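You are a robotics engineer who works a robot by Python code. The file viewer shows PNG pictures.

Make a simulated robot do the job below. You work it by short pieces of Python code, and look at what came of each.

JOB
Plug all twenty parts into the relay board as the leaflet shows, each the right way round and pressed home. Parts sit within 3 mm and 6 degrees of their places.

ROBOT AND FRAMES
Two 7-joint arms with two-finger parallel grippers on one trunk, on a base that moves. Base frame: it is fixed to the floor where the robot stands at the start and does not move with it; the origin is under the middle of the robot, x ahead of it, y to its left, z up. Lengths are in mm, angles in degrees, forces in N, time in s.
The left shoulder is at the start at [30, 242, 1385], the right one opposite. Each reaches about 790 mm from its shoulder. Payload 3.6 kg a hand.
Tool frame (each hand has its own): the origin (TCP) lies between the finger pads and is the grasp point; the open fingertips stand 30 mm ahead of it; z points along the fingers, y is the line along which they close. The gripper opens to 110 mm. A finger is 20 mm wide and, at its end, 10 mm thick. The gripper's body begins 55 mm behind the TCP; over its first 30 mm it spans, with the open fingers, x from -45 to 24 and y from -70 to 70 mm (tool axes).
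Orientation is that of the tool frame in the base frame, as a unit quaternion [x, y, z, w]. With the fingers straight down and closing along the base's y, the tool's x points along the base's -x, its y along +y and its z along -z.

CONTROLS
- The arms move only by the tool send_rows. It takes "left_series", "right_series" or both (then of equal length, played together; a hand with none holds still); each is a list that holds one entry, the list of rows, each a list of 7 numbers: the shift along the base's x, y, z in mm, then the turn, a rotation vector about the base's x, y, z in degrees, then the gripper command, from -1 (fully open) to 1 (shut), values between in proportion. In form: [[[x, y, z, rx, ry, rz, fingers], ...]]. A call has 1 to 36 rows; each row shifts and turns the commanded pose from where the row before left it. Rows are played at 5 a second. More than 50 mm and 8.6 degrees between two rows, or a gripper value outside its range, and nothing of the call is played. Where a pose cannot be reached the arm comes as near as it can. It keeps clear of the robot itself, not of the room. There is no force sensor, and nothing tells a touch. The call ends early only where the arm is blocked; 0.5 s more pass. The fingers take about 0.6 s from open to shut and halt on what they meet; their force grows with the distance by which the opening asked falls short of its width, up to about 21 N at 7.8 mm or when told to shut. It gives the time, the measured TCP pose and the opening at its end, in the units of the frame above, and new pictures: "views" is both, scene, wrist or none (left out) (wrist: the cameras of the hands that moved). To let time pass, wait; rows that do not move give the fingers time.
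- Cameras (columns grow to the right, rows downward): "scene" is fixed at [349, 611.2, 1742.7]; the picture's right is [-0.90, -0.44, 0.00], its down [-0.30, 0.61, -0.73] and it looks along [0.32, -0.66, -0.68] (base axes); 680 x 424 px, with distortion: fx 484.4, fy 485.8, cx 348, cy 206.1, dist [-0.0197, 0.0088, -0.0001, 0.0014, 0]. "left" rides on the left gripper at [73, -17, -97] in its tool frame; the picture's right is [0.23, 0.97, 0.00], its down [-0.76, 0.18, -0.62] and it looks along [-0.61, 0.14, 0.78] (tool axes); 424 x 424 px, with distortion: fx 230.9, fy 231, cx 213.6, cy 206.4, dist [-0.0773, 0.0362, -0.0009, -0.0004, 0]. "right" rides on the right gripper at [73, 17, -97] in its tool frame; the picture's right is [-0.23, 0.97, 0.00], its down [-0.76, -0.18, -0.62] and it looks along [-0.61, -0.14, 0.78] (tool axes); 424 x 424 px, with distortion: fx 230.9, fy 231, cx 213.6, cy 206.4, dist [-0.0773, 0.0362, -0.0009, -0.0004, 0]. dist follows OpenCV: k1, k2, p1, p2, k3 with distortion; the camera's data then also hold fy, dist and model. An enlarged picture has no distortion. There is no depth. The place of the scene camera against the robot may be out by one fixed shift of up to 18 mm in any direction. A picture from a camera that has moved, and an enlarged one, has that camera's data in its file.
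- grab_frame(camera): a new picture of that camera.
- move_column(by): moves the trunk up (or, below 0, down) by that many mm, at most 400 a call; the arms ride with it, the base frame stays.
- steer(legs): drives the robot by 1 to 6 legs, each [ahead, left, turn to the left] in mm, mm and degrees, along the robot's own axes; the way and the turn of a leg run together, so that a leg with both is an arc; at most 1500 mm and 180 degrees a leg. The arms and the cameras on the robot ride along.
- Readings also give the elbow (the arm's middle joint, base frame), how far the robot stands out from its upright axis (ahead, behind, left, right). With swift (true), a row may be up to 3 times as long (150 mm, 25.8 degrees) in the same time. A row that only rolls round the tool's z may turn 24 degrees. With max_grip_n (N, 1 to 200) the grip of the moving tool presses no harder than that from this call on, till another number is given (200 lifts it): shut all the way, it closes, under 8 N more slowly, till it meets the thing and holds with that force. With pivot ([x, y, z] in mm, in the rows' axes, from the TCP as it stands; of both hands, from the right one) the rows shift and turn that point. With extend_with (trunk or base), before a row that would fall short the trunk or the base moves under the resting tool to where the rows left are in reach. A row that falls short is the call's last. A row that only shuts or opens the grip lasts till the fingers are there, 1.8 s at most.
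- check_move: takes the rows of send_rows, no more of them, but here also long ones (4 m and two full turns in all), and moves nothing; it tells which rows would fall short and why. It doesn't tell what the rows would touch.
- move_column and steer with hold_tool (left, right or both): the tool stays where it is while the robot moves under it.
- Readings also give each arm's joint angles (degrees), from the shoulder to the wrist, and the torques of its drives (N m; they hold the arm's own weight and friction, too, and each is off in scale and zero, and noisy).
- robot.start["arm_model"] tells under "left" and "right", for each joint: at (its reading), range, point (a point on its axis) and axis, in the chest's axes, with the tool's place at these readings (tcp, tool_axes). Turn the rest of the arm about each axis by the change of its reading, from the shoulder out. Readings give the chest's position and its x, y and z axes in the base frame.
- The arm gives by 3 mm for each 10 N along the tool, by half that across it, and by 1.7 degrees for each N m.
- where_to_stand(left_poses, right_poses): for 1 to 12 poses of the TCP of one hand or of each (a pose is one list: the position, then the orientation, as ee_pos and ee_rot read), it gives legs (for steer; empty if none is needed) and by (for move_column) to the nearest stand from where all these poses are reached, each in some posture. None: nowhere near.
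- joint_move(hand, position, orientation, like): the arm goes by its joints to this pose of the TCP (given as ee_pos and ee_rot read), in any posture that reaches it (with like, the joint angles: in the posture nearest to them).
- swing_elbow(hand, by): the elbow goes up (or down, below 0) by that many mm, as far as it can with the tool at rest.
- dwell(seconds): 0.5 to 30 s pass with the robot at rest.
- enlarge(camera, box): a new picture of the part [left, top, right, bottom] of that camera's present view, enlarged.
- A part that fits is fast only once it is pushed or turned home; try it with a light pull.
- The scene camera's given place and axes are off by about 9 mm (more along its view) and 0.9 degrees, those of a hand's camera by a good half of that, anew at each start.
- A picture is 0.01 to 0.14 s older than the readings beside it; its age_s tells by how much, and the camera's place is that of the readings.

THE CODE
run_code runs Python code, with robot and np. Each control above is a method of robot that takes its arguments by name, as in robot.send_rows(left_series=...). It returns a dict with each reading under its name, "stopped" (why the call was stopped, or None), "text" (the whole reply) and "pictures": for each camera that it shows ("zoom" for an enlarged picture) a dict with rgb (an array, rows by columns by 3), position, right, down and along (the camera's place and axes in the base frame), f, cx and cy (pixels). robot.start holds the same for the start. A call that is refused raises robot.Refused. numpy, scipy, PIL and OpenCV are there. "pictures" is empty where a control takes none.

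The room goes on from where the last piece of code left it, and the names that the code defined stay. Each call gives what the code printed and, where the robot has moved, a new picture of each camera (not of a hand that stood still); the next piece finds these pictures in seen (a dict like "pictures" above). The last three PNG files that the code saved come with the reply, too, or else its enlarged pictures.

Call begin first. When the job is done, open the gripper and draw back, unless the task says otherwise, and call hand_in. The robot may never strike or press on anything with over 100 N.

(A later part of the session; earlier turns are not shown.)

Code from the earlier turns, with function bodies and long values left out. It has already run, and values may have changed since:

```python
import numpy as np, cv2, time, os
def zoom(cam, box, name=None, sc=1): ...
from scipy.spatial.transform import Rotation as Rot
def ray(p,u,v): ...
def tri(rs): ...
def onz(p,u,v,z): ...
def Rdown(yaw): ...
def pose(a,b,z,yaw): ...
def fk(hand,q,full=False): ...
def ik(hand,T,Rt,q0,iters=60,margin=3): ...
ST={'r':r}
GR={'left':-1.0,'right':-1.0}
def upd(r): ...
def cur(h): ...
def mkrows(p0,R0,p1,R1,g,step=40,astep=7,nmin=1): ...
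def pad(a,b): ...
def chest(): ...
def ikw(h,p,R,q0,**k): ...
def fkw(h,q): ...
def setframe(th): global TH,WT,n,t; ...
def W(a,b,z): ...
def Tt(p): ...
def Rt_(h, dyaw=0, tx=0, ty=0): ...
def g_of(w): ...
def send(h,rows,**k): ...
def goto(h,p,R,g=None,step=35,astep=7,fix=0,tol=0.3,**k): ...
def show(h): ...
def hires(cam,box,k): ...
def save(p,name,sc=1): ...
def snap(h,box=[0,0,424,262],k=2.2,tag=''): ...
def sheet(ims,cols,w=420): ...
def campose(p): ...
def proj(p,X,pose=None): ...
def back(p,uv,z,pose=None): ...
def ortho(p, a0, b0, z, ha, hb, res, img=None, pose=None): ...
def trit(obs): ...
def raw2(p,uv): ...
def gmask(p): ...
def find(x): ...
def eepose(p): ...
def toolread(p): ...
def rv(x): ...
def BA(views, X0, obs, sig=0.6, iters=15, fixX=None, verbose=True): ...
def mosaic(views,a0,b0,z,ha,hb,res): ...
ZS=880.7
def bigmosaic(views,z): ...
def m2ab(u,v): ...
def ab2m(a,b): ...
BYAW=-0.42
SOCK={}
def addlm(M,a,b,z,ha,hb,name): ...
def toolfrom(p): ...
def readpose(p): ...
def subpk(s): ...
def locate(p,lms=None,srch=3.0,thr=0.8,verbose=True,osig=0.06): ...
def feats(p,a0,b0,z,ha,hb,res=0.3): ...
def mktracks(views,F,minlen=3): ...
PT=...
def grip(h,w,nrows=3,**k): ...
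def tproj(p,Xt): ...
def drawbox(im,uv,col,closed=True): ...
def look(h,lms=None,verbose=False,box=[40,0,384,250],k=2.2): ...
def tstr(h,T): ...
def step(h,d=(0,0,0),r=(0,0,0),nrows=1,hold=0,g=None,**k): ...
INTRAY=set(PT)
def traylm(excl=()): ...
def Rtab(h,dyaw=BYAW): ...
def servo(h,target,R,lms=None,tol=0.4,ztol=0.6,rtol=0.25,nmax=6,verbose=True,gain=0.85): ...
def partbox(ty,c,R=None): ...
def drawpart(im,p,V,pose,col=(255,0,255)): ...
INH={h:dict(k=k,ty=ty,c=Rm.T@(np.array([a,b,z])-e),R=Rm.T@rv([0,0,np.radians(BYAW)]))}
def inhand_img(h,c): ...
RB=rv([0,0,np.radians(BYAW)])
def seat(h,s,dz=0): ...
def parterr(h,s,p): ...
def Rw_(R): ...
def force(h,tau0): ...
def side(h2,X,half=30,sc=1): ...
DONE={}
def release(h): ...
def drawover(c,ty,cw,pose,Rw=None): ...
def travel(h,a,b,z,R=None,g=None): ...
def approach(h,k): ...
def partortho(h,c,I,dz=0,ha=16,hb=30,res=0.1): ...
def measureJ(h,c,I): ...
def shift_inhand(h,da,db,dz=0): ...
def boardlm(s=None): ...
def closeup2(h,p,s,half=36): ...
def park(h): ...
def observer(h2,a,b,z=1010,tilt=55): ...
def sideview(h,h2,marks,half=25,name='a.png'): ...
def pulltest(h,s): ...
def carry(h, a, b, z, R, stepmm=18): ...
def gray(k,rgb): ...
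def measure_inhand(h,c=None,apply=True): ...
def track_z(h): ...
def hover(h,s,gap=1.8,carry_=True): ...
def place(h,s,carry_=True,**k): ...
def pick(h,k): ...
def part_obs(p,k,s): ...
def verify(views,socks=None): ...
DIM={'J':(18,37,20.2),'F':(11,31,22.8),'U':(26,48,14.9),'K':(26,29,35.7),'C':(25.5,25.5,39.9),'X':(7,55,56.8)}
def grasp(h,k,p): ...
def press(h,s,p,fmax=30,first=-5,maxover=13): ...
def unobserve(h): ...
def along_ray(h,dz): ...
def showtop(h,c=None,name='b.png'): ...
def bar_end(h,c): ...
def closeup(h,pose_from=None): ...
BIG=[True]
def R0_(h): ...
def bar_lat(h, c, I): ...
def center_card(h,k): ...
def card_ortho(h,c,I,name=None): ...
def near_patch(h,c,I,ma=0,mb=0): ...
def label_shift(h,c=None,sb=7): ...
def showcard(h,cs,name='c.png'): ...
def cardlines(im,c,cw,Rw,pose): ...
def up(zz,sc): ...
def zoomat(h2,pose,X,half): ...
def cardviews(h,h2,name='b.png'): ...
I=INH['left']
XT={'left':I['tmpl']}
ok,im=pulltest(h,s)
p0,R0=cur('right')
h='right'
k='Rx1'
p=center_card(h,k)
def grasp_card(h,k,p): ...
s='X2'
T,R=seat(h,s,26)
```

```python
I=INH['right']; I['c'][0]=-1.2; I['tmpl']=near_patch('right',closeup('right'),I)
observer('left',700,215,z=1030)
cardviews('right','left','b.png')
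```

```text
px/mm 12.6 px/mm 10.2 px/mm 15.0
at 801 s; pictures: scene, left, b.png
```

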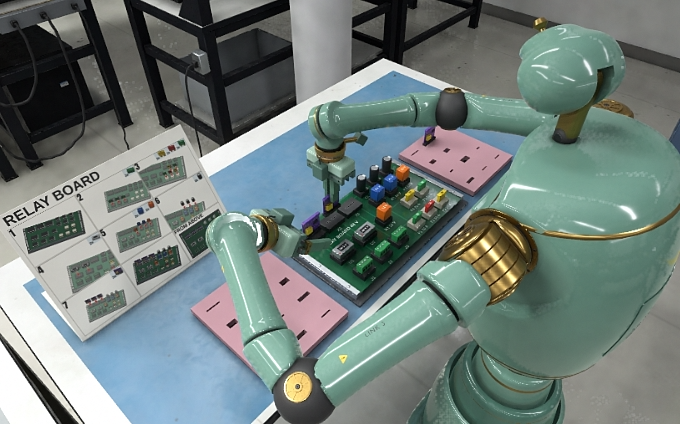

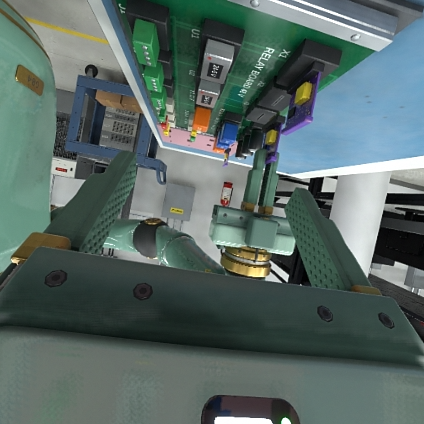

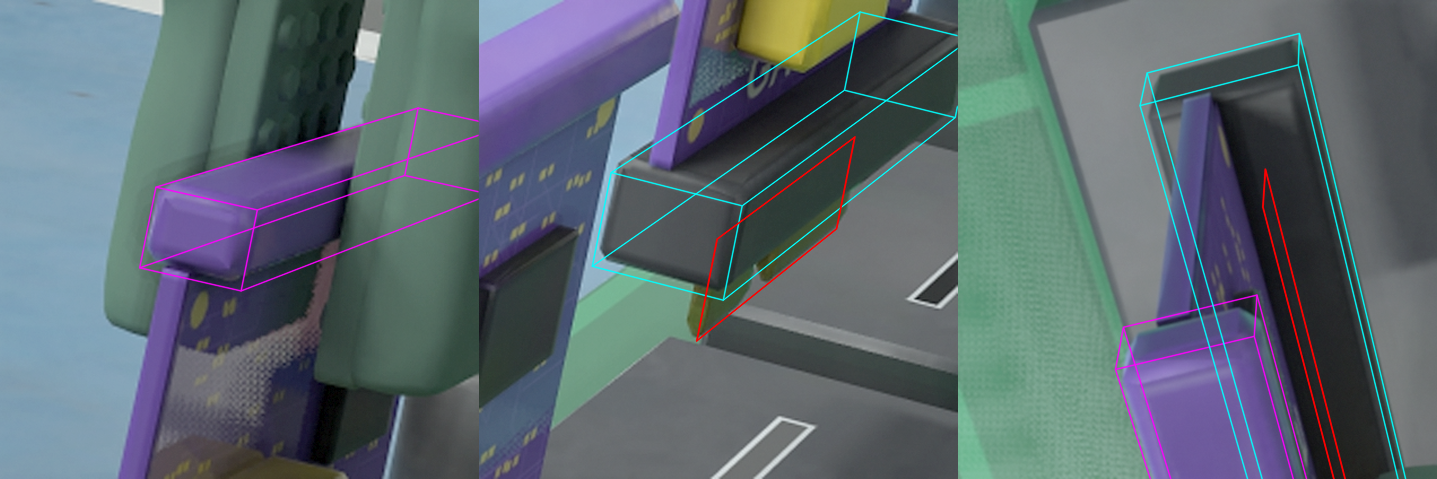

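```python
I['c']=np.array([-1.1,-0.3,13.55]); I['tmpl']=near_patch('right',closeup('right'),I); XT['right']=I['tmpl']
step('right',(0,0,-6),nrows=2,hold=1)
p=hover('right','X2',carry_=False)
ok=press('right','X2',p,fmax=26,maxover=11); print(ok); cardviews('right','left','b.png')
```

```text
servo 0 err [-0.11  2.79 -3.09] rot [ 0.06 -0.28  0.18] nlm 13
  servo 1 err [ 0.55  0.46 -0.49] rot [0.52 0.02 0.17] nlm 13
  servo 0 err [-0.63 -0.21 -0.76] rot [0.51 0.02 0.16] nlm 12
  servo 1 err [-0.49 -0.14 -0.54] rot [-0.21  0.04  0.15] nlm 12
  servo 2 err [-0.35  0.55 -0.06] rot [-0.18  0.06  0.16] nlm 12
  servo 3 err [ 0.49  0.43 -0.32] rot [-0.21 -0.   -0.34] nlm 12
  servo 4 err [-0.05 -0.82  0.08] rot [ 0.23 -0.17  0.  ] nlm 12
  servo 5 err [-0.58  0.44 -0.22] rot [ 0.21 -0.21  0.01] nlm 12
  servo 6 err [-0.04  0.2  -0.06] rot [-0.04  0.2  -0.  ] nlm 12
hover [ 0.29 -0.15 11.07] [ 0.04 -0.2   0.  ]
  over 1.3 part [ 0.09 -0.71  7.39] rot [ 0.21 -0.26 -0.03] nlm 12 F [3.17 2.92 2.29] tip 47.7
  over 3.2 part [ 0.11 -0.46  6.25] rot [-0.04 -0.28 -0.01] nlm 12 F [-2.66 -4.62 10.36] tip 46.6
  over 4.9 part [ 0.1  -0.28  4.96] rot [-0.07 -0.4  -0.04] nlm 12 F [ 0.12 -3.07 11.16] tip 45.3
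  over 6.8 part [ 0.11 -0.25  3.83] rot [-0.11 -0.47 -0.03] nlm 12 F [ 0.87 -3.21 16.5 ] tip 44.2
  over 5.6 part [ 0.17 -0.26 -0.28] rot [ 0.03 -0.4  -0.01] nlm 12 F [ 1.02 -3.16 15.04] tip 40.1
  over 7.6 part [ 0.6  -0.26 -0.33] rot [ 0.05 -0.36  0.02] nlm 12 F [-0.09 -2.86 18.34] tip 40.0
True
px/mm 12.3 px/mm 9.7 px/mm 15.0
at 810 s; pictures: scene, right, b.png
```

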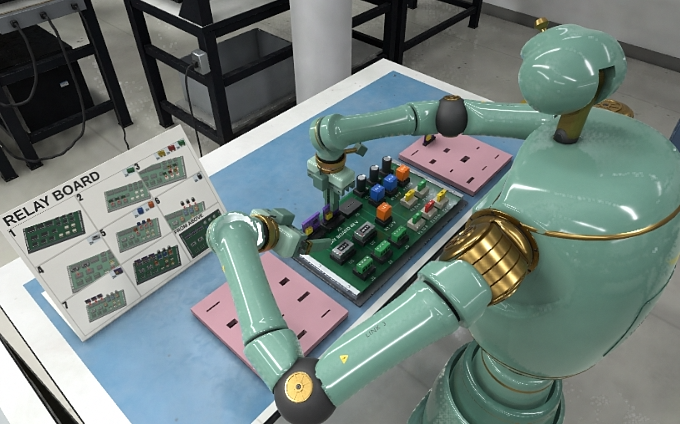

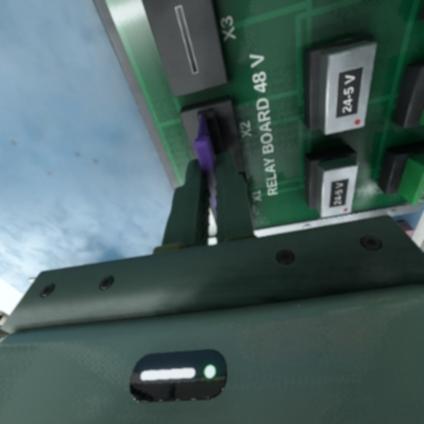

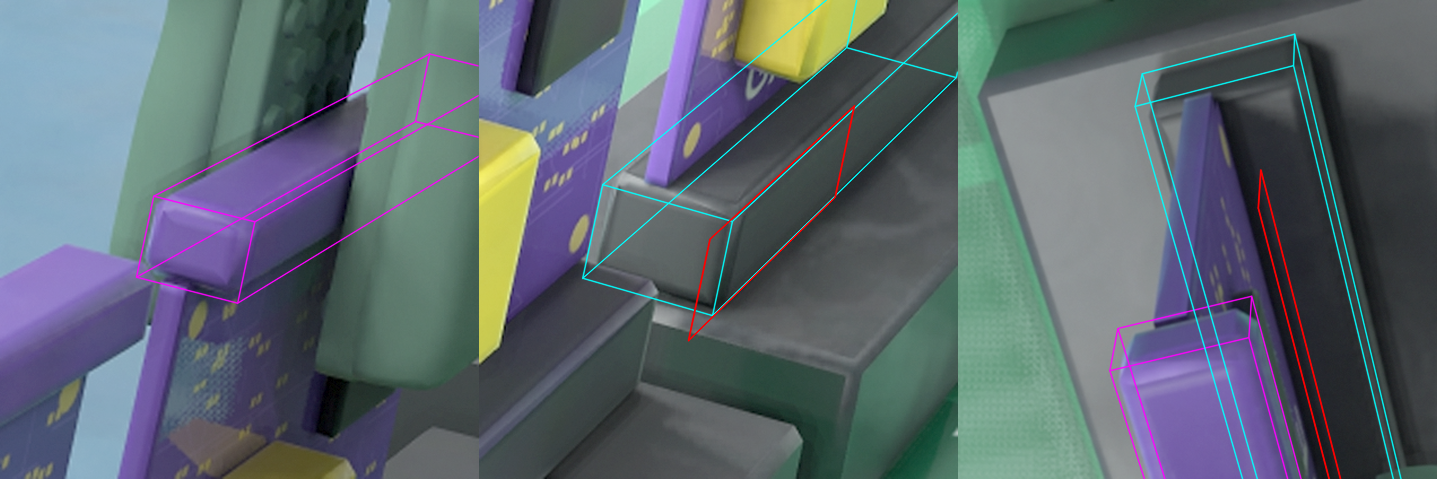

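```python
h='right';s='X2'
ok,im=pulltest(h,s); print(ok); assert ok
release(h); DONE[s]='Rx1'
k='Rx2'; p=approach(h,k); p=center_card(h,k)
pre=closeup(h); print('end',bar_end(h,pre),INH[h]['c']); os.replace('c.png','a.png')
XT['left0']=XT['left']; XT['left']=XT['right']
grasp_card(h,k,p)
s='X3'; T,R=seat(h,s,26); carry(h,*T,Rw_(R))
goto('left',W(690,165,1030),Rt_('left',0,-55,0))
cardviews('right','left','b.png')
```

```text
pull: part [ 0.68 -0.26 -0.39] rot [ 0.1  -0.15 -0.01] F [-2.69 -1.92 -0.88]
True
  servo 0 err [-1.9   3.38 -2.24] rot [ 0.04  0.08 -0.04] nlm 0
  servo 1 err [ 0.41  1.41 -1.07] rot [ 0.08  0.03 -0.03] nlm 0
  servo 2 err [-0.22  0.69 -0.53] rot [ 0.08  0.07 -0.03] nlm 0
  servo 0 err [1.18 0.09 0.49] rot [ 0.06  0.01 -0.05] nlm 0
  servo 1 err [-0.05 -0.54  0.06] rot [ 0.03  0.09 -0.06] nlm 0
  servo 2 err [-0.45 -0.6  -0.44] rot [ 0.02  0.09 -0.06] nlm 0
  servo 3 err [ 0.5  -0.69  0.17] rot [ 0.08  0.05 -0.05] nlm 0
  servo 4 err [0.11 0.92 0.36] rot [-0.14 -0.19  0.32] nlm 0
  servo 5 err [ 0.31  0.29 -0.63] rot [-0.09 -0.2   0.26] nlm 0
  z 12.63 bar edges 5.2 -3.0 end 28.0 da 1.20 db 0.50
  z 11.48 bar edges 4.0 -4.0 end 27.0 da 0.00 db -0.50
end 27.0 [ 0.    0.   11.48]
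in-hand shift (tool) [-0.88 -0.18  0.  ] score 0.97
  c [-0.88 -0.18 11.68]
width 7.0
-0.01
-0.07 7.0
  carried to [ 802.47 -433.99 1027.2 ] slip -0.09 w 7.0
  carried to [ 777.73  -30.24 1024.1 ] slip 0.07 w 7.0
  carried to [782.   -30.75 974.5 ] slip -0.0 w 7.0
px/mm 11.9 px/mm 9.7 px/mm 15.2
at 841 s; pictures: scene, right, left, a.png, c.png, b.png
```

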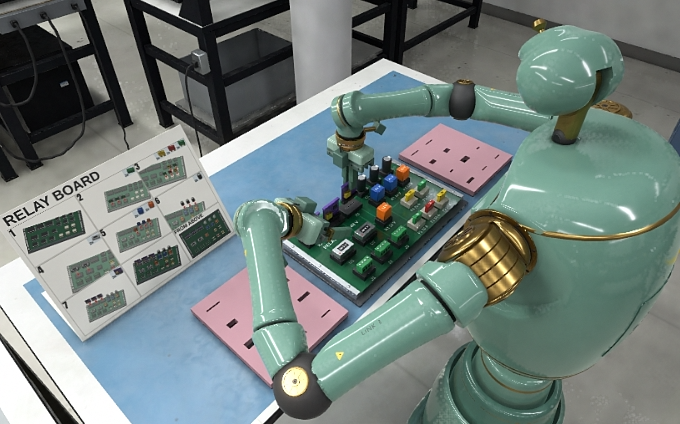

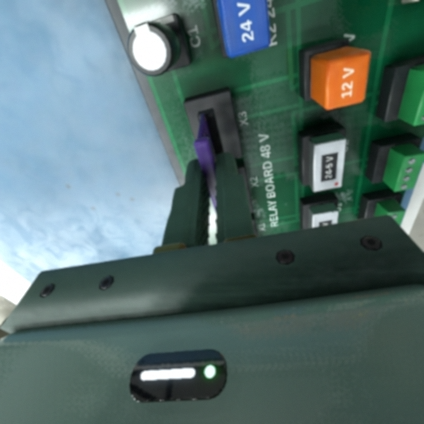

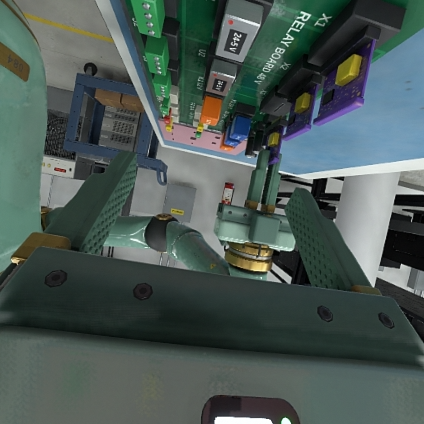

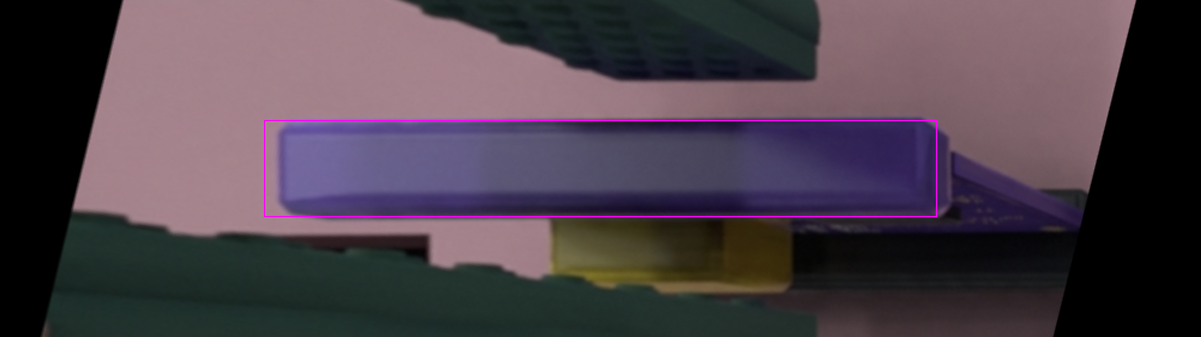

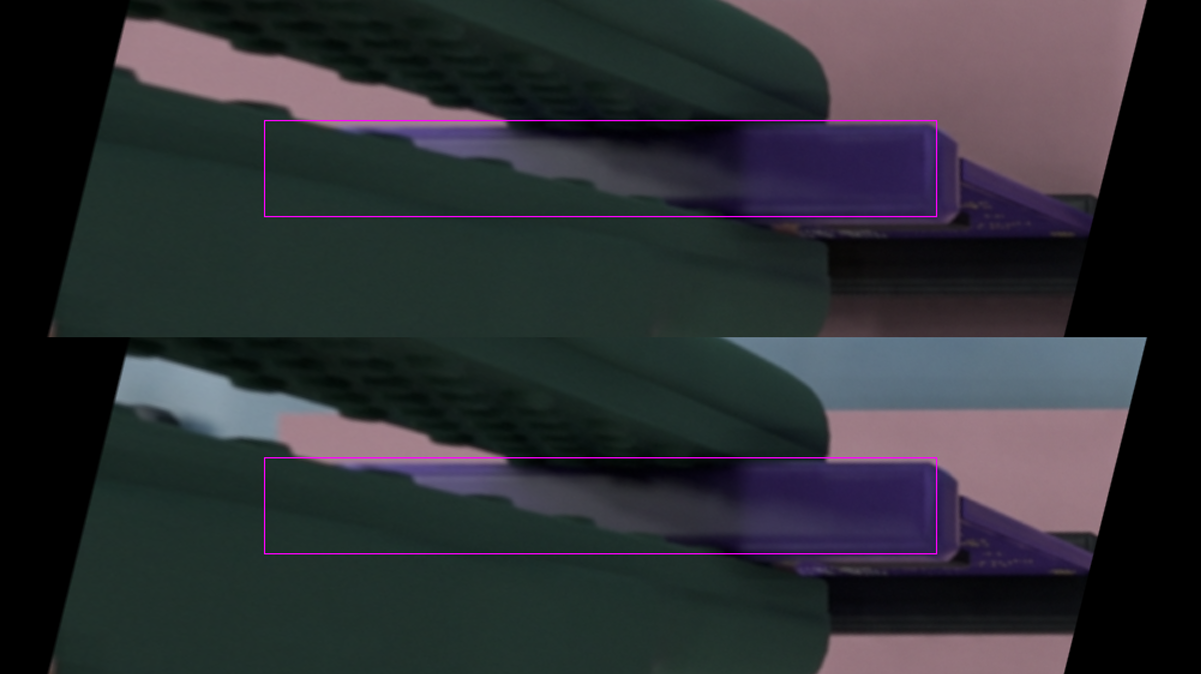

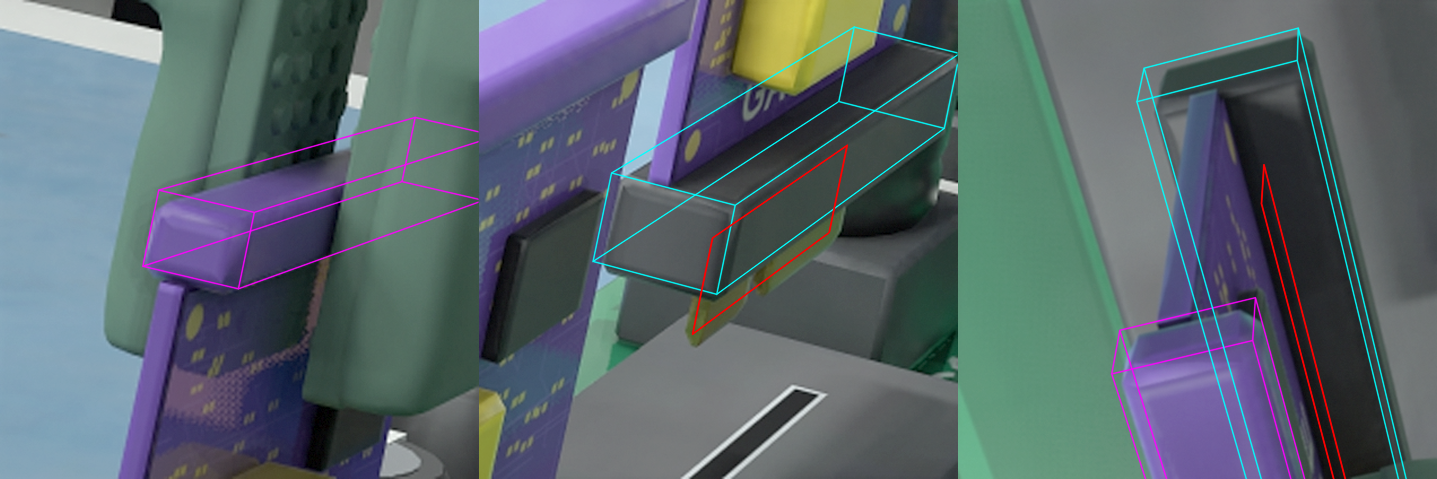

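```python
I=INH['right']; I['c']=np.array([-1.3,0.05,12.75]); I['tmpl']=near_patch('right',closeup('right'),I)
step('right',(0,0,-5),nrows=2,hold=1)
p=hover('right','X3',carry_=False); cardviews('right','left','a.png')
ok=press('right','X3',p,fmax=26,maxover=11); print(ok); cardviews('right','left','b.png')
```

```text
servo 0 err [-1.02 -0.28 -0.36] rot [0.2  0.09 0.24] nlm 14
  servo 1 err [-0.01 -0.73 -0.79] rot [0.18 0.12 0.22] nlm 14
  servo 0 err [-0.24  0.43 -0.3 ] rot [0.14 0.11 0.24] nlm 13
  servo 1 err [ 0.2  -0.35  0.15] rot [ 0.19  0.1  -0.28] nlm 12
  servo 2 err [ 0.02  0.82 -0.42] rot [-0.19 -0.3   0.26] nlm 13
  servo 3 err [ 0.65 -0.48  0.32] rot [ 0.17 -0.04 -0.28] nlm 13
  servo 4 err [-0.67  0.11 -0.12] rot [ 0.19 -0.07  0.22] nlm 13
  servo 5 err [-0.67  0.06 -0.15] rot [ 0.2  -0.05  0.22] nlm 13
  servo 6 err [0.07 0.35 0.3 ] rot [-0.54  0.05 -0.25] nlm 13
  servo 7 err [ 0.51 -1.36  0.09] rot [ 0.26 -0.12 -0.32] nlm 13
  servo 8 err [-0.58  0.04  0.35] rot [-0.05  0.2   0.21] nlm 13
hover [ 0.82  0.02 10.65] [ 0.05 -0.2  -0.21]
Traceback (most recent call last):
  File "code104", line 4, in <module>
    p=hover('right','X3',carry_=False); cardviews('right','left','a.png')
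  File "code59", line 12, in hover
    if np.abs(e[:2]).max()>0.7 or p['nlm']<3: raise RuntimeError('not aligned')
                                              ^^^^^^^^^^^^^^^^^^^^^^^^^^^^^^^^^
RuntimeError: not aligned
at 848 s; pictures: scene, right, 3907_zoom.png, 3908_zoom.png, 3909_zoom.png
```

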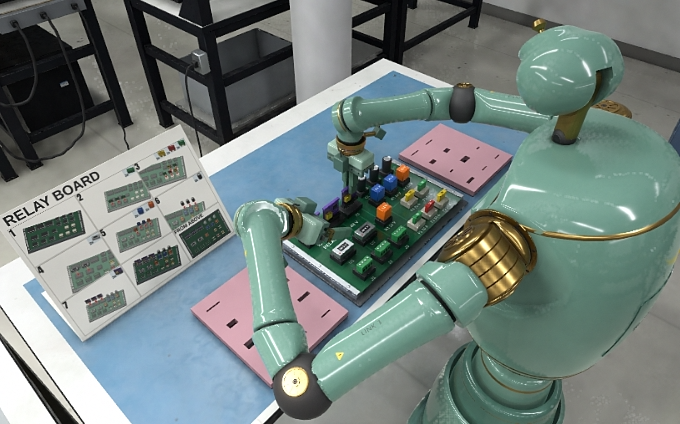

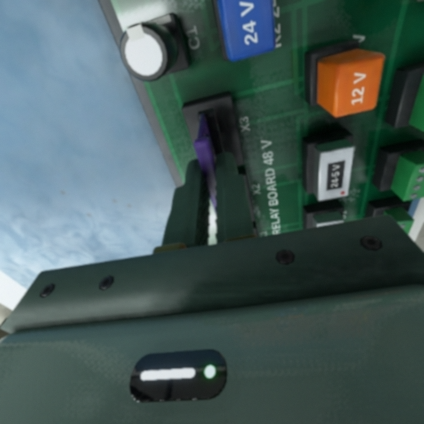

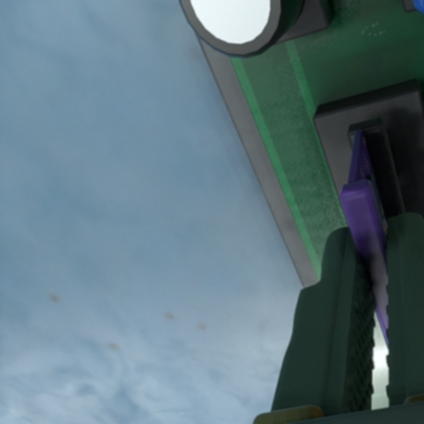

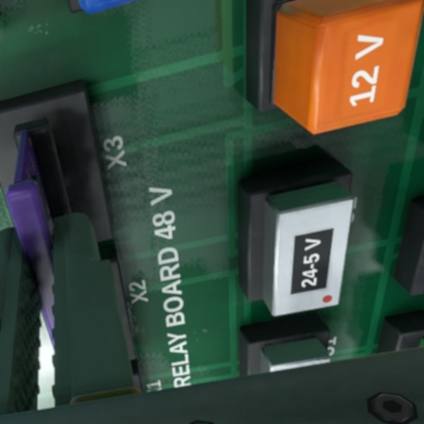

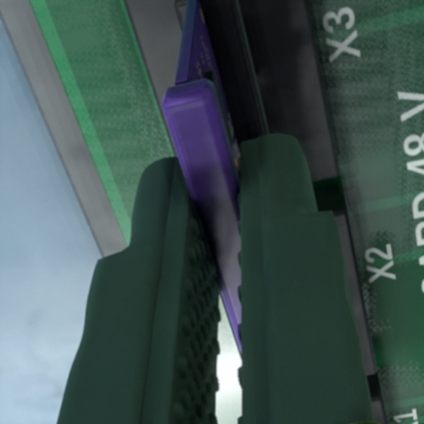

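```python
h='right';s='X3'
for i in range(10):
    p=look(h,boardlm(s)); e,r_=parterr(h,s,p); print(e,r_)
    if np.abs(e[:2]).max()<0.35: break
    step(h,(-0.6*e[0],-0.6*e[1],0.5*(11-e[2])),hold=1)
assert np.abs(e[:2]).max()<0.5
cardviews('right','left','a.png')
ok=press('right','X3',p,fmax=26,maxover=11); print(ok); cardviews('right','left','b.png')
```

```text
[ 0.82  0.02 10.64] [ 0.05 -0.2  -0.21]
[ 0.55 -0.5  11.  ] [ 0.06 -0.21 -0.19]
[ 0.65 -0.53 11.05] [ 0.05 -0.21 -0.2 ]
[-1.05  0.55 11.42] [ 0.04 -0.21 -0.2 ]
[ 0.31 -0.12 10.78] [ 0.06 -0.2  -0.19]
px/mm 11.8 px/mm 9.5 px/mm 15.1   over 1.5 part [ 0.08 -0.43  7.33] rot [ 0.01 -0.54 -0.17] nlm 12 F [4.77 3.55 0.25] tip 46.9
  over 3.4 part [ 0.08 -0.5   6.22] rot [ 0.16 -0.5  -0.1 ] nlm 12 F [3.17 3.35 5.22] tip 45.8
  over 5.2 part [ 0.08 -0.52  4.95] rot [ 0.24 -0.51 -0.09] nlm 12 F [4.01 3.8  8.39] tip 44.5
  over 7.0 part [ 0.02 -0.5   3.84] rot [ 0.25 -0.59 -0.1 ] nlm 12 F [ 3.37  2.64 12.6 ] tip 43.4
  over 5.9 part [ 0.02 -0.51 -0.27] rot [ 0.25 -0.5  -0.11] nlm 12 F [ 2.35  1.81 11.56] tip 39.3
  over 7.9 part [-0.  -0.5 -0.3] rot [ 0.13 -0.64 -0.12] nlm 12 F [ 0.06 -0.26 16.66] tip 39.2
True
px/mm 11.6 px/mm 9.3 px/mm 15.1
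at 853 s; pictures: scene, right, a.png, b.png
```

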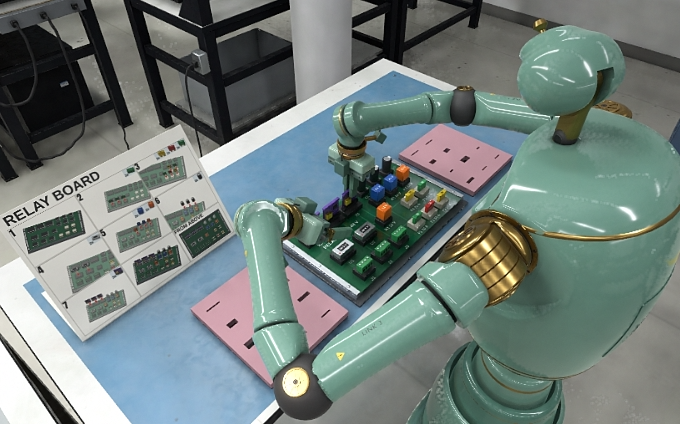

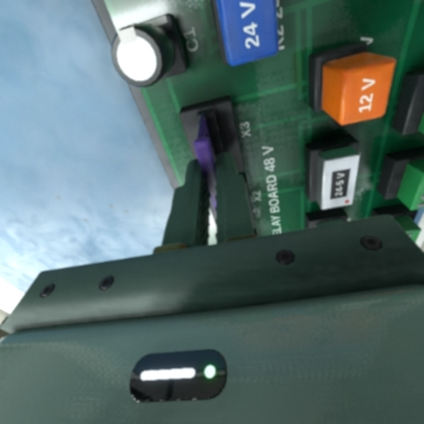

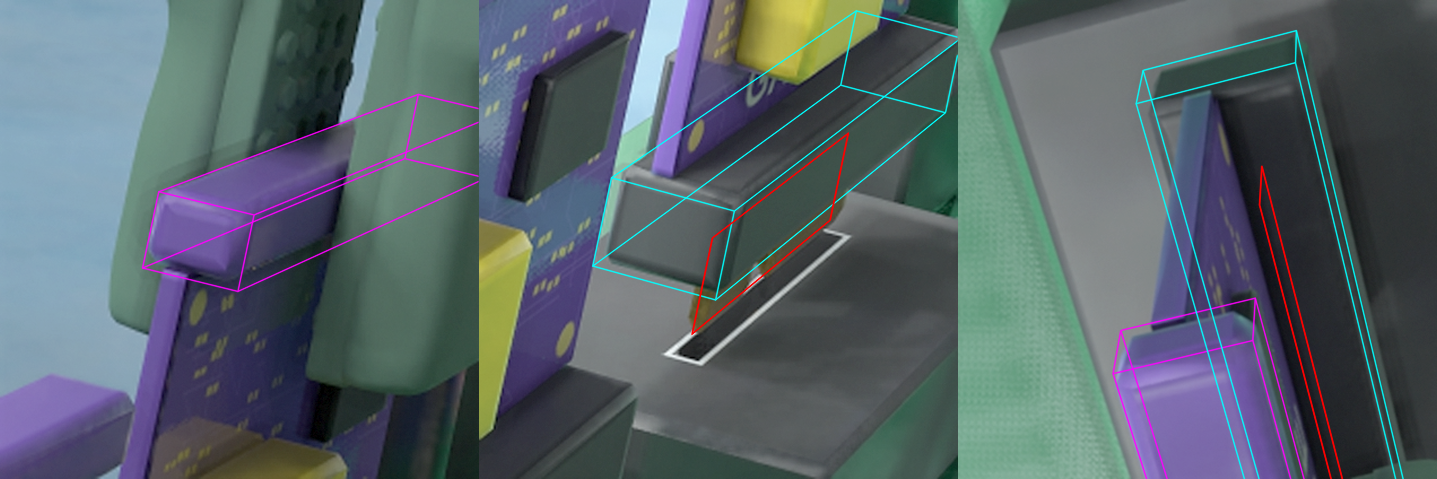

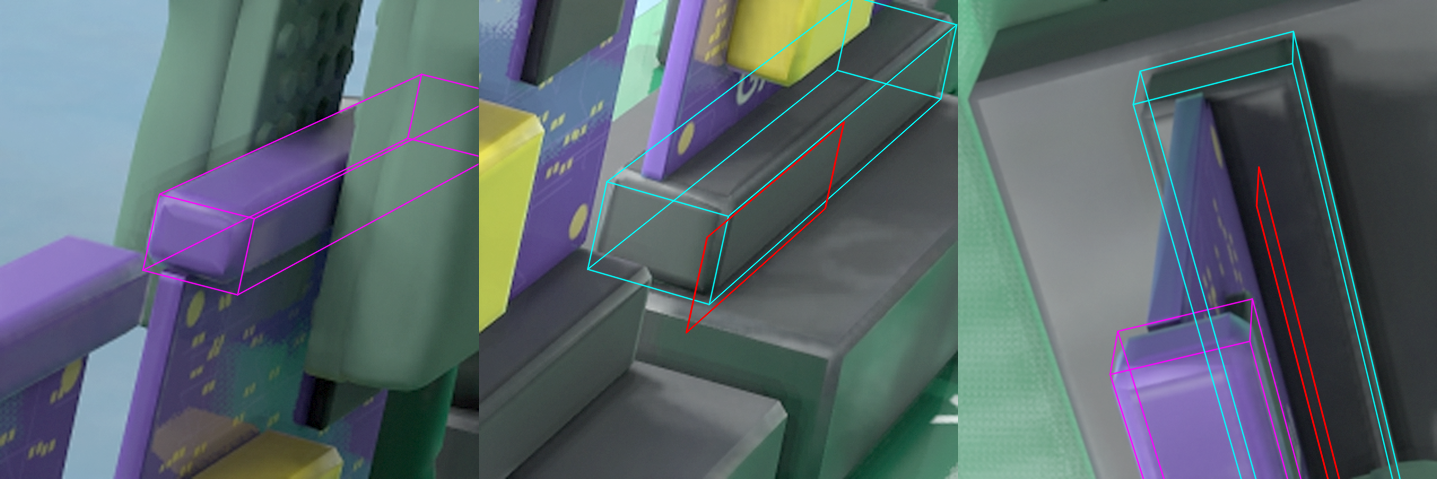

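```python
ok,im=pulltest(h,s); print(ok); assert ok
release(h); DONE[s]='Rx2'
travel('right',680,-440,1030,g=-1)
unobserve('left')
vs=[]
for a,b,z,dy in ((700,100,1030,0),(700,-20,1030,0),(740,-130,1030,0),(660,-110,1030,80),(640,-20,1030,85),(650,70,1030,85)):
    p0,R0=cur('left'); rows=mkrows(p0,R0,W(a,b,z),Rt_('left',dy),-1)
    c=robot.check_move(left_series=[rows])['text']
    if 'every row' not in c: print('skip',a,b,c); continue
    send('left',rows); vs.append(look('left',boardlm(),box=[0,0,424,262],k=3,verbose=True))
verify(vs)
for i,nm in ((-3,'a.png'),(-1,'b.png')):
    p=vs[i]; im=p['rgb'].copy()
    for s_,k_ in DONE.items():
        ty=PT[k_][0]; drawbox(im,proj(p,partbox(ty,np.array([*SOCK[s_],ZS+DIM[ty][2]])))[:4],(255,0,255))
    save(im[::-1,::-1],nm)
print(len(DONE),DONE)
```

```text
pull: part [-0.2  -0.5  -0.34] rot [ 0.06 -0.29 -0.14] F [ 1.93  3.01 -6.17]
True
locate: 32/32 lm, res 0.02 mm, shift [ 0.07 -1.54  0.09] rot [ 0.08 -0.03 -0.02] sd [0.1  0.06 0.08]
locate: 37/37 lm, res 0.02 mm, shift [ 0.35 -1.05  0.41] rot [0.01 0.03 0.01] sd [0.09 0.06 0.06]
locate: 20/20 lm, res 0.02 mm, shift [-0.55 -0.96 -0.6 ] rot [0.12 0.02 0.02] sd [0.13 0.11 0.07]
locate: 40/40 lm, res 0.03 mm, shift [-0.22  0.81  0.21] rot [-0.02  0.08  0.01] sd [0.09 0.07 0.05]
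locate: 43/43 lm, res 0.03 mm, shift [ 0.34 -0.84 -0.25] rot [0.   0.05 0.03] sd [0.08 0.06 0.05]
locate: 27/27 lm, res 0.04 mm, shift [-0.05 -1.06 -0.25] rot [-0.05  0.03 -0.  ] sd [0.1  0.08 0.06]
J1 seen 0
J2 seen 0
J3 seen 0
F2 Rr off [0.3  0.28 0.01] n 4 res 0.02
F3 Ry off [0.25 0.1  0.01] n 2 res 0.01
F1 Lg1 off [ 0.16 -0.21  0.  ] n 6 res 0.04
F4 Ly off [-0.05 -0.    0.01] n 4 res 0.02
F5 Lg2 off [ 0.2   0.01 -0.01] n 4 res 0.01
U1 Lu off [ 0.04 -0.09  0.35] n 4 res 0.01
U2 Ru off [0.07 0.   0.02] n 5 res 0.02
K4 Ro off [-0.17  0.01  0.07] n 3 res 0.02
K3 Rb off [-0.02 -0.14  0.13] n 3 res 0.03
K2 Lb off [-0.28  0.2   0.2 ] n 4 res 0.04
K1 Lo off [0.01 0.4  0.17] n 6 res 0.03
C3 Rc1 off [ 0.42 -0.32 -0.17] n 2 res 0.1
C2 Rc2 off [0.25 0.04 0.06] n 3 res 0.07
C1 Lc off [ 0.07 -0.22  0.01] n 4 res 0.07
X1 seen 0
X2 seen 0
X3 seen 0
20 {'J1': 'Lt1', 'J2': 'Lt2', 'J3': 'Rt', 'F2': 'Rr', 'F3': 'Ry', 'F1': 'Lg1', 'F4': 'Ly', 'F5': 'Lg2', 'U1': 'Lu', 'U2': 'Ru', 'K4': 'Ro', 'K3': 'Rb', 'K2': 'Lb', 'K1': 'Lo', 'C3': 'Rc1', 'C2': 'Rc2', 'C1': 'Lc', 'X1': 'Lx', 'X2': 'Rx1', 'X3': 'Rx2'}
at 872 s; pictures: scene, right, left, a.png, b.png
```

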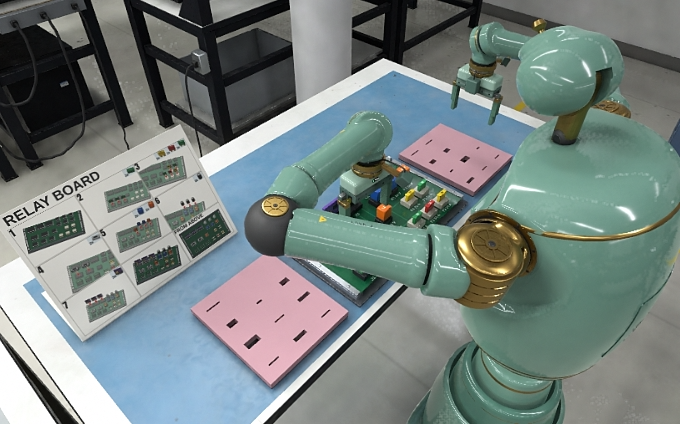

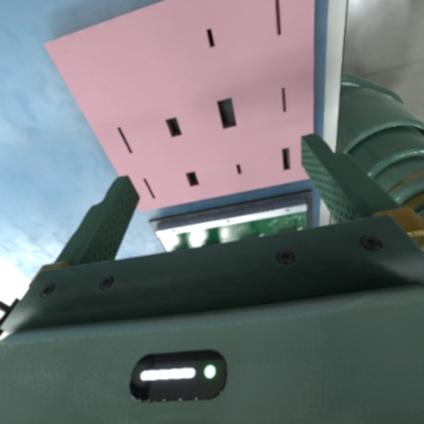

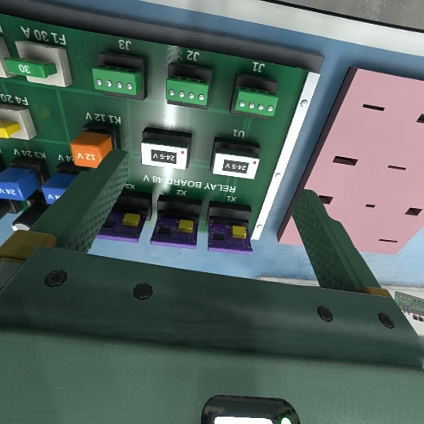

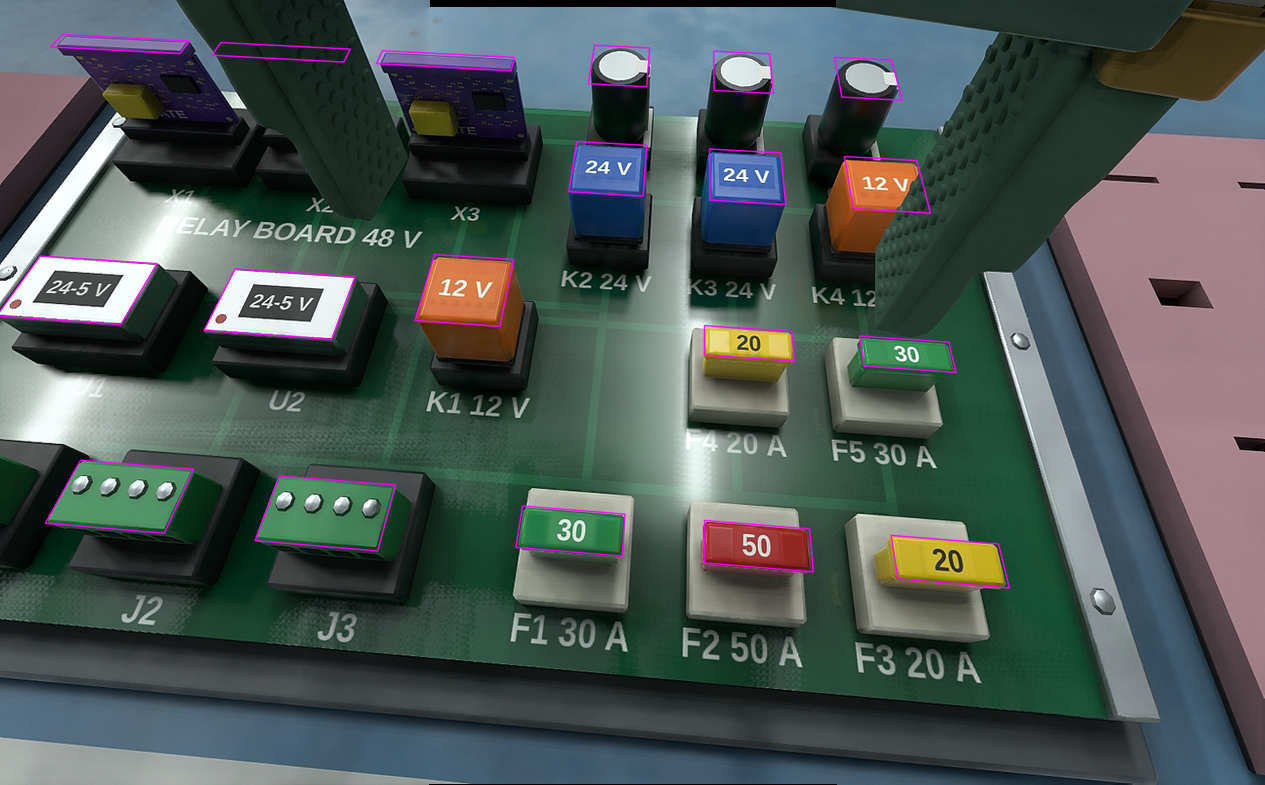

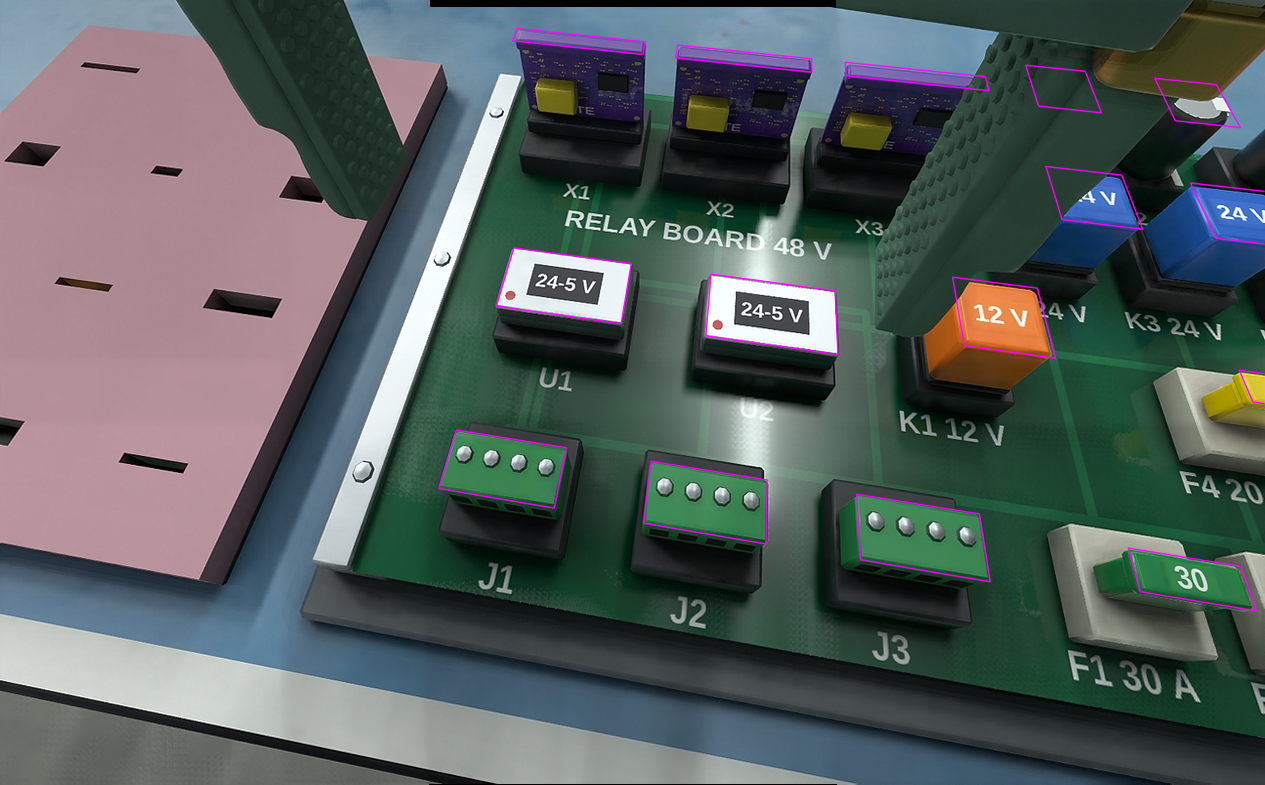

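```python
h='left'; a,b=SOCK['U1']
goto(h,W(a,b,1020),Rt_(h,BYAW),g=1); send(h,[[0,0,0,0,0,0,1]]*2); goto(h,W(a,b,940),Rt_(h,BYAW),step=20)
p=servo(h,[a,b,929],Rtab(h),boardlm(),rtol=0.5,tol=0.8,ztol=0.8,nmax=4)
tau0=np.array(ST['r'][h+'_joint torques']); cmd=p['tool'][0][2]
for dz in (-4,-3,-2.5,-2):
    step(h,(0,0,dz),nrows=2,hold=1); cmd+=dz; p=look(h,boardlm()); print('cmd %.1f'%cmd,p['tool'][0]-[a,b,30],force(h,tau0),p['nlm'])
    if p['tool'][0][2]-cmd>7: break
step(h,(0,0,15),nrows=3); step(h,(0,0,80),nrows=3)
vs=[]
for a,b,z in ((720,110,1015),(680,20,1015),(640,70,1015)):
    goto(h,W(a,b,z),Rt_(h,BYAW),g=-1); send(h,[[0,0,0,0,0,0,-1]]); vs.append(look('left',boardlm(),box=[0,0,424,262],k=3))
verify(vs,['U1','U2','K1'])
save(sheet(vs,3,480),'a.png')
```

```text
servo 0 err [  0.54  -1.79 -10.91] rot [ 0.08 -0.31  0.08] nlm 11
  servo 1 err [-1.26  0.71 -3.06] rot [-0.23  0.1   0.09] nlm 11
  servo 2 err [ 0.91 -0.12 -0.09] rot [-0.22  0.09  0.07] nlm 10
  servo 3 err [-0.36 -0.47 -0.85] rot [0.48 0.11 0.06] nlm 11
  servo 4 err [-0.01  1.08 -0.06] rot [-0.24  0.07  0.04] nlm 11
cmd 925.1 [  0.28  -0.02 895.13] [-1.78  3.    2.73] 10
cmd 922.1 [  0.24  -0.05 895.09] [-2.2   2.9   6.45] 10
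cmd 919.6 [  0.12  -0.   894.85] [ 1.6  -0.26  9.93] 10
cmd 917.6 [  0.05   0.04 894.78] [ 0.24  2.76 14.51] 10
U1 Lu off [-0.05 -0.14 -0.05] n 3 res 0.02
U2 Ru off [ 0.08 -0.02 -0.03] n 3 res 0.01
K1 Lo off [0.02 0.4  0.17] n 3 res 0.01
at 888 s; pictures: scene, left, a.png
```

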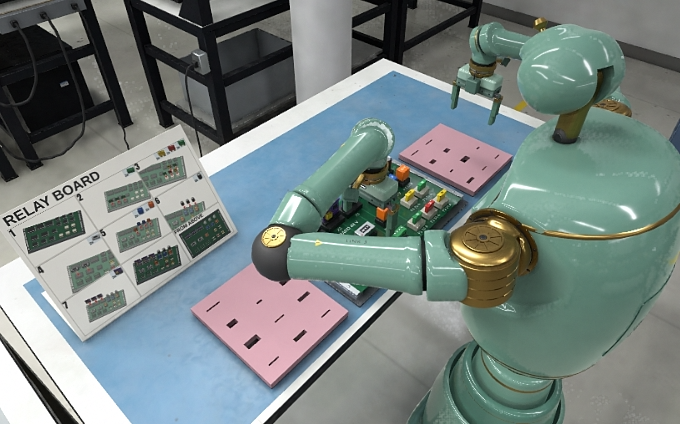

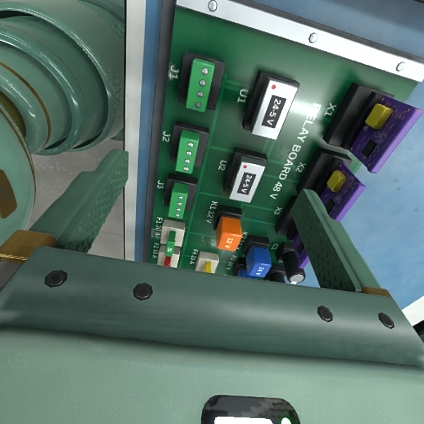

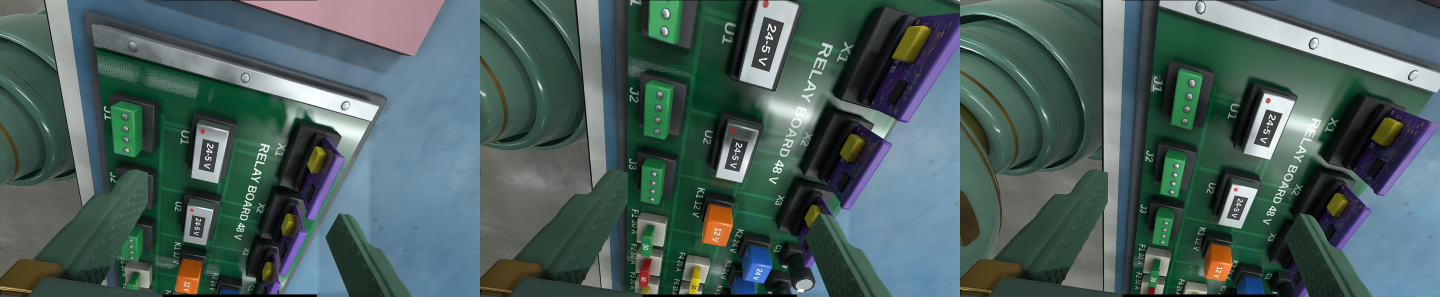

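```python
def toppress(h,s):
    ty=PT[DONE[s]][0]; a,b=SOCK[s]; zt=ZS+DIM[ty][2]+(1.5 if ty=='J' else 0)-0.4
    travel(h,a,b,zt+30+12,g=1)
    p=servo(h,[a,b,zt+30+4],Rtab(h),boardlm(),rtol=0.6,tol=0.9,ztol=1.0,nmax=5,verbose=False)
    if p['nlm']<2 or np.abs(p['tool'][0][:2]-[a,b]).max()>1.8: print(s,'skip',p['nlm'],p['tool'][0]); step(h,(0,0,30),nrows=2); return
    tau0=np.array(ST['r'][h+'_joint torques']); cmd=p['tool'][0][2]; out=[]
    for dz in (zt+30-2-cmd,-3,-3,-1.5):
        step(h,(0,0,dz),nrows=2,hold=1); cmd+=dz; p=look(h,boardlm()); ov=p['tool'][0][2]-cmd
        out.append('z %.2f over %.1f F %.0f'%(p['tool'][0][2]-30-zt,ov,force(h,tau0)[2]))
        if ov>7.5: break
    print(s,' | '.join(out)); step(h,(0,0,15),nrows=3); step(h,(0,0,25),nrows=1)
ZSAFE=1000
send('left',[[0,0,0,0,0,0,1]]*3)
for s_ in ('J1','J2','J3','K1','K2','X3','X2','X1'): toppress('left',s_)
travel('left',680,330,1030,g=1); send('left',[[0,0,0,0,0,0,-1]]*3)
send('right',[[0,0,0,0,0,0,1]]*3)
for s_ in ('K3','K4'): toppress('right',s_)
travel('right',700,-200,1020,g=1); send('right',[[0,0,0,0,0,0,-1]]*3)
vs=[]
for a,b,z in ((720,-210,1020),(760,-120,1020),(660,-120,1020),(700,-10,1020)):
    goto('right',W(a,b,z),Rt_('right',BYAW),g=-1); vs.append(look('right',boardlm(),box=[0,0,424,262],k=3))
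verify(vs)
travel('right',680,-440,1030,g=-1)
z=zoom('scene',[270,140,480,315],'a.png',2)
```

```text
J1 z -1.23 over 0.8 F 6 | z -1.34 over 3.7 F 8 | z -1.33 over 6.7 F 12 | z -1.38 over 8.1 F 17
J2 z -1.27 over 0.7 F 2 | z -1.31 over 3.7 F 8 | z -1.30 over 6.7 F 15 | z -1.31 over 8.2 F 20
J3 z -1.35 over 0.7 F 3 | z -1.36 over 3.6 F 10 | z -1.38 over 6.6 F 18 | z -1.39 over 8.1 F 23
K1 z -0.30 over 1.7 F 2 | z -0.33 over 4.7 F 10 | z -0.38 over 7.6 F 19
K2 z -0.22 over 1.8 F 4 | z -0.31 over 4.7 F 11 | z -0.33 over 7.7 F 15
X3 z -0.44 over 1.6 F 6 | z -0.57 over 4.4 F 12 | z -0.66 over 7.3 F 17 | z -0.67 over 8.8 F 19
X2 z -0.32 over 1.7 F 1 | z -0.36 over 4.6 F 8 | z -0.47 over 7.5 F 18
X1 z -0.32 over 1.7 F 2 | z -0.52 over 4.5 F 7 | z -0.61 over 7.4 F 11 | z -0.61 over 8.9 F 16
K3 z 0.26 over 2.3 F 3 | z 0.24 over 5.2 F 8 | z 0.16 over 8.2 F 20
K4 z 0.19 over 2.2 F 1 | z 0.18 over 5.2 F 12 | z 0.16 over 8.2 F 19
J1 seen 0
J2 seen 0
J3 seen 0
F2 Rr off [ 0.33  0.27 -0.01] n 2 res 0.0
F3 seen 1
F1 Lg1 off [ 0.19 -0.2  -0.01] n 2 res 0.0
F4 Ly off [-0.02 -0.01 -0.01] n 3 res 0.02
F5 Lg2 off [ 0.26  0.   -0.02] n 2 res 0.01
U1 seen 1
U2 Ru off [ 0.1  -0.05  0.04] n 3 res 0.02
K4 Ro off [-0.15  0.04  0.06] n 2 res 0.03
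K3 Rb off [-0.01  0.05  0.06] n 3 res 0.05
K2 Lb off [-0.34 -0.15  0.09] n 4 res 0.03
K1 Lo off [-0.13  0.18  0.12] n 3 res 0.01
C3 seen 1
C2 Rc2 off [ 0.05 -0.01  0.34] n 3 res 0.08
C1 Lc off [-0.02 -0.2   0.14] n 4 res 0.05
X1 seen 0
X2 seen 0
X3 seen 0
at 987 s; pictures: scene, right, left, a.png
```

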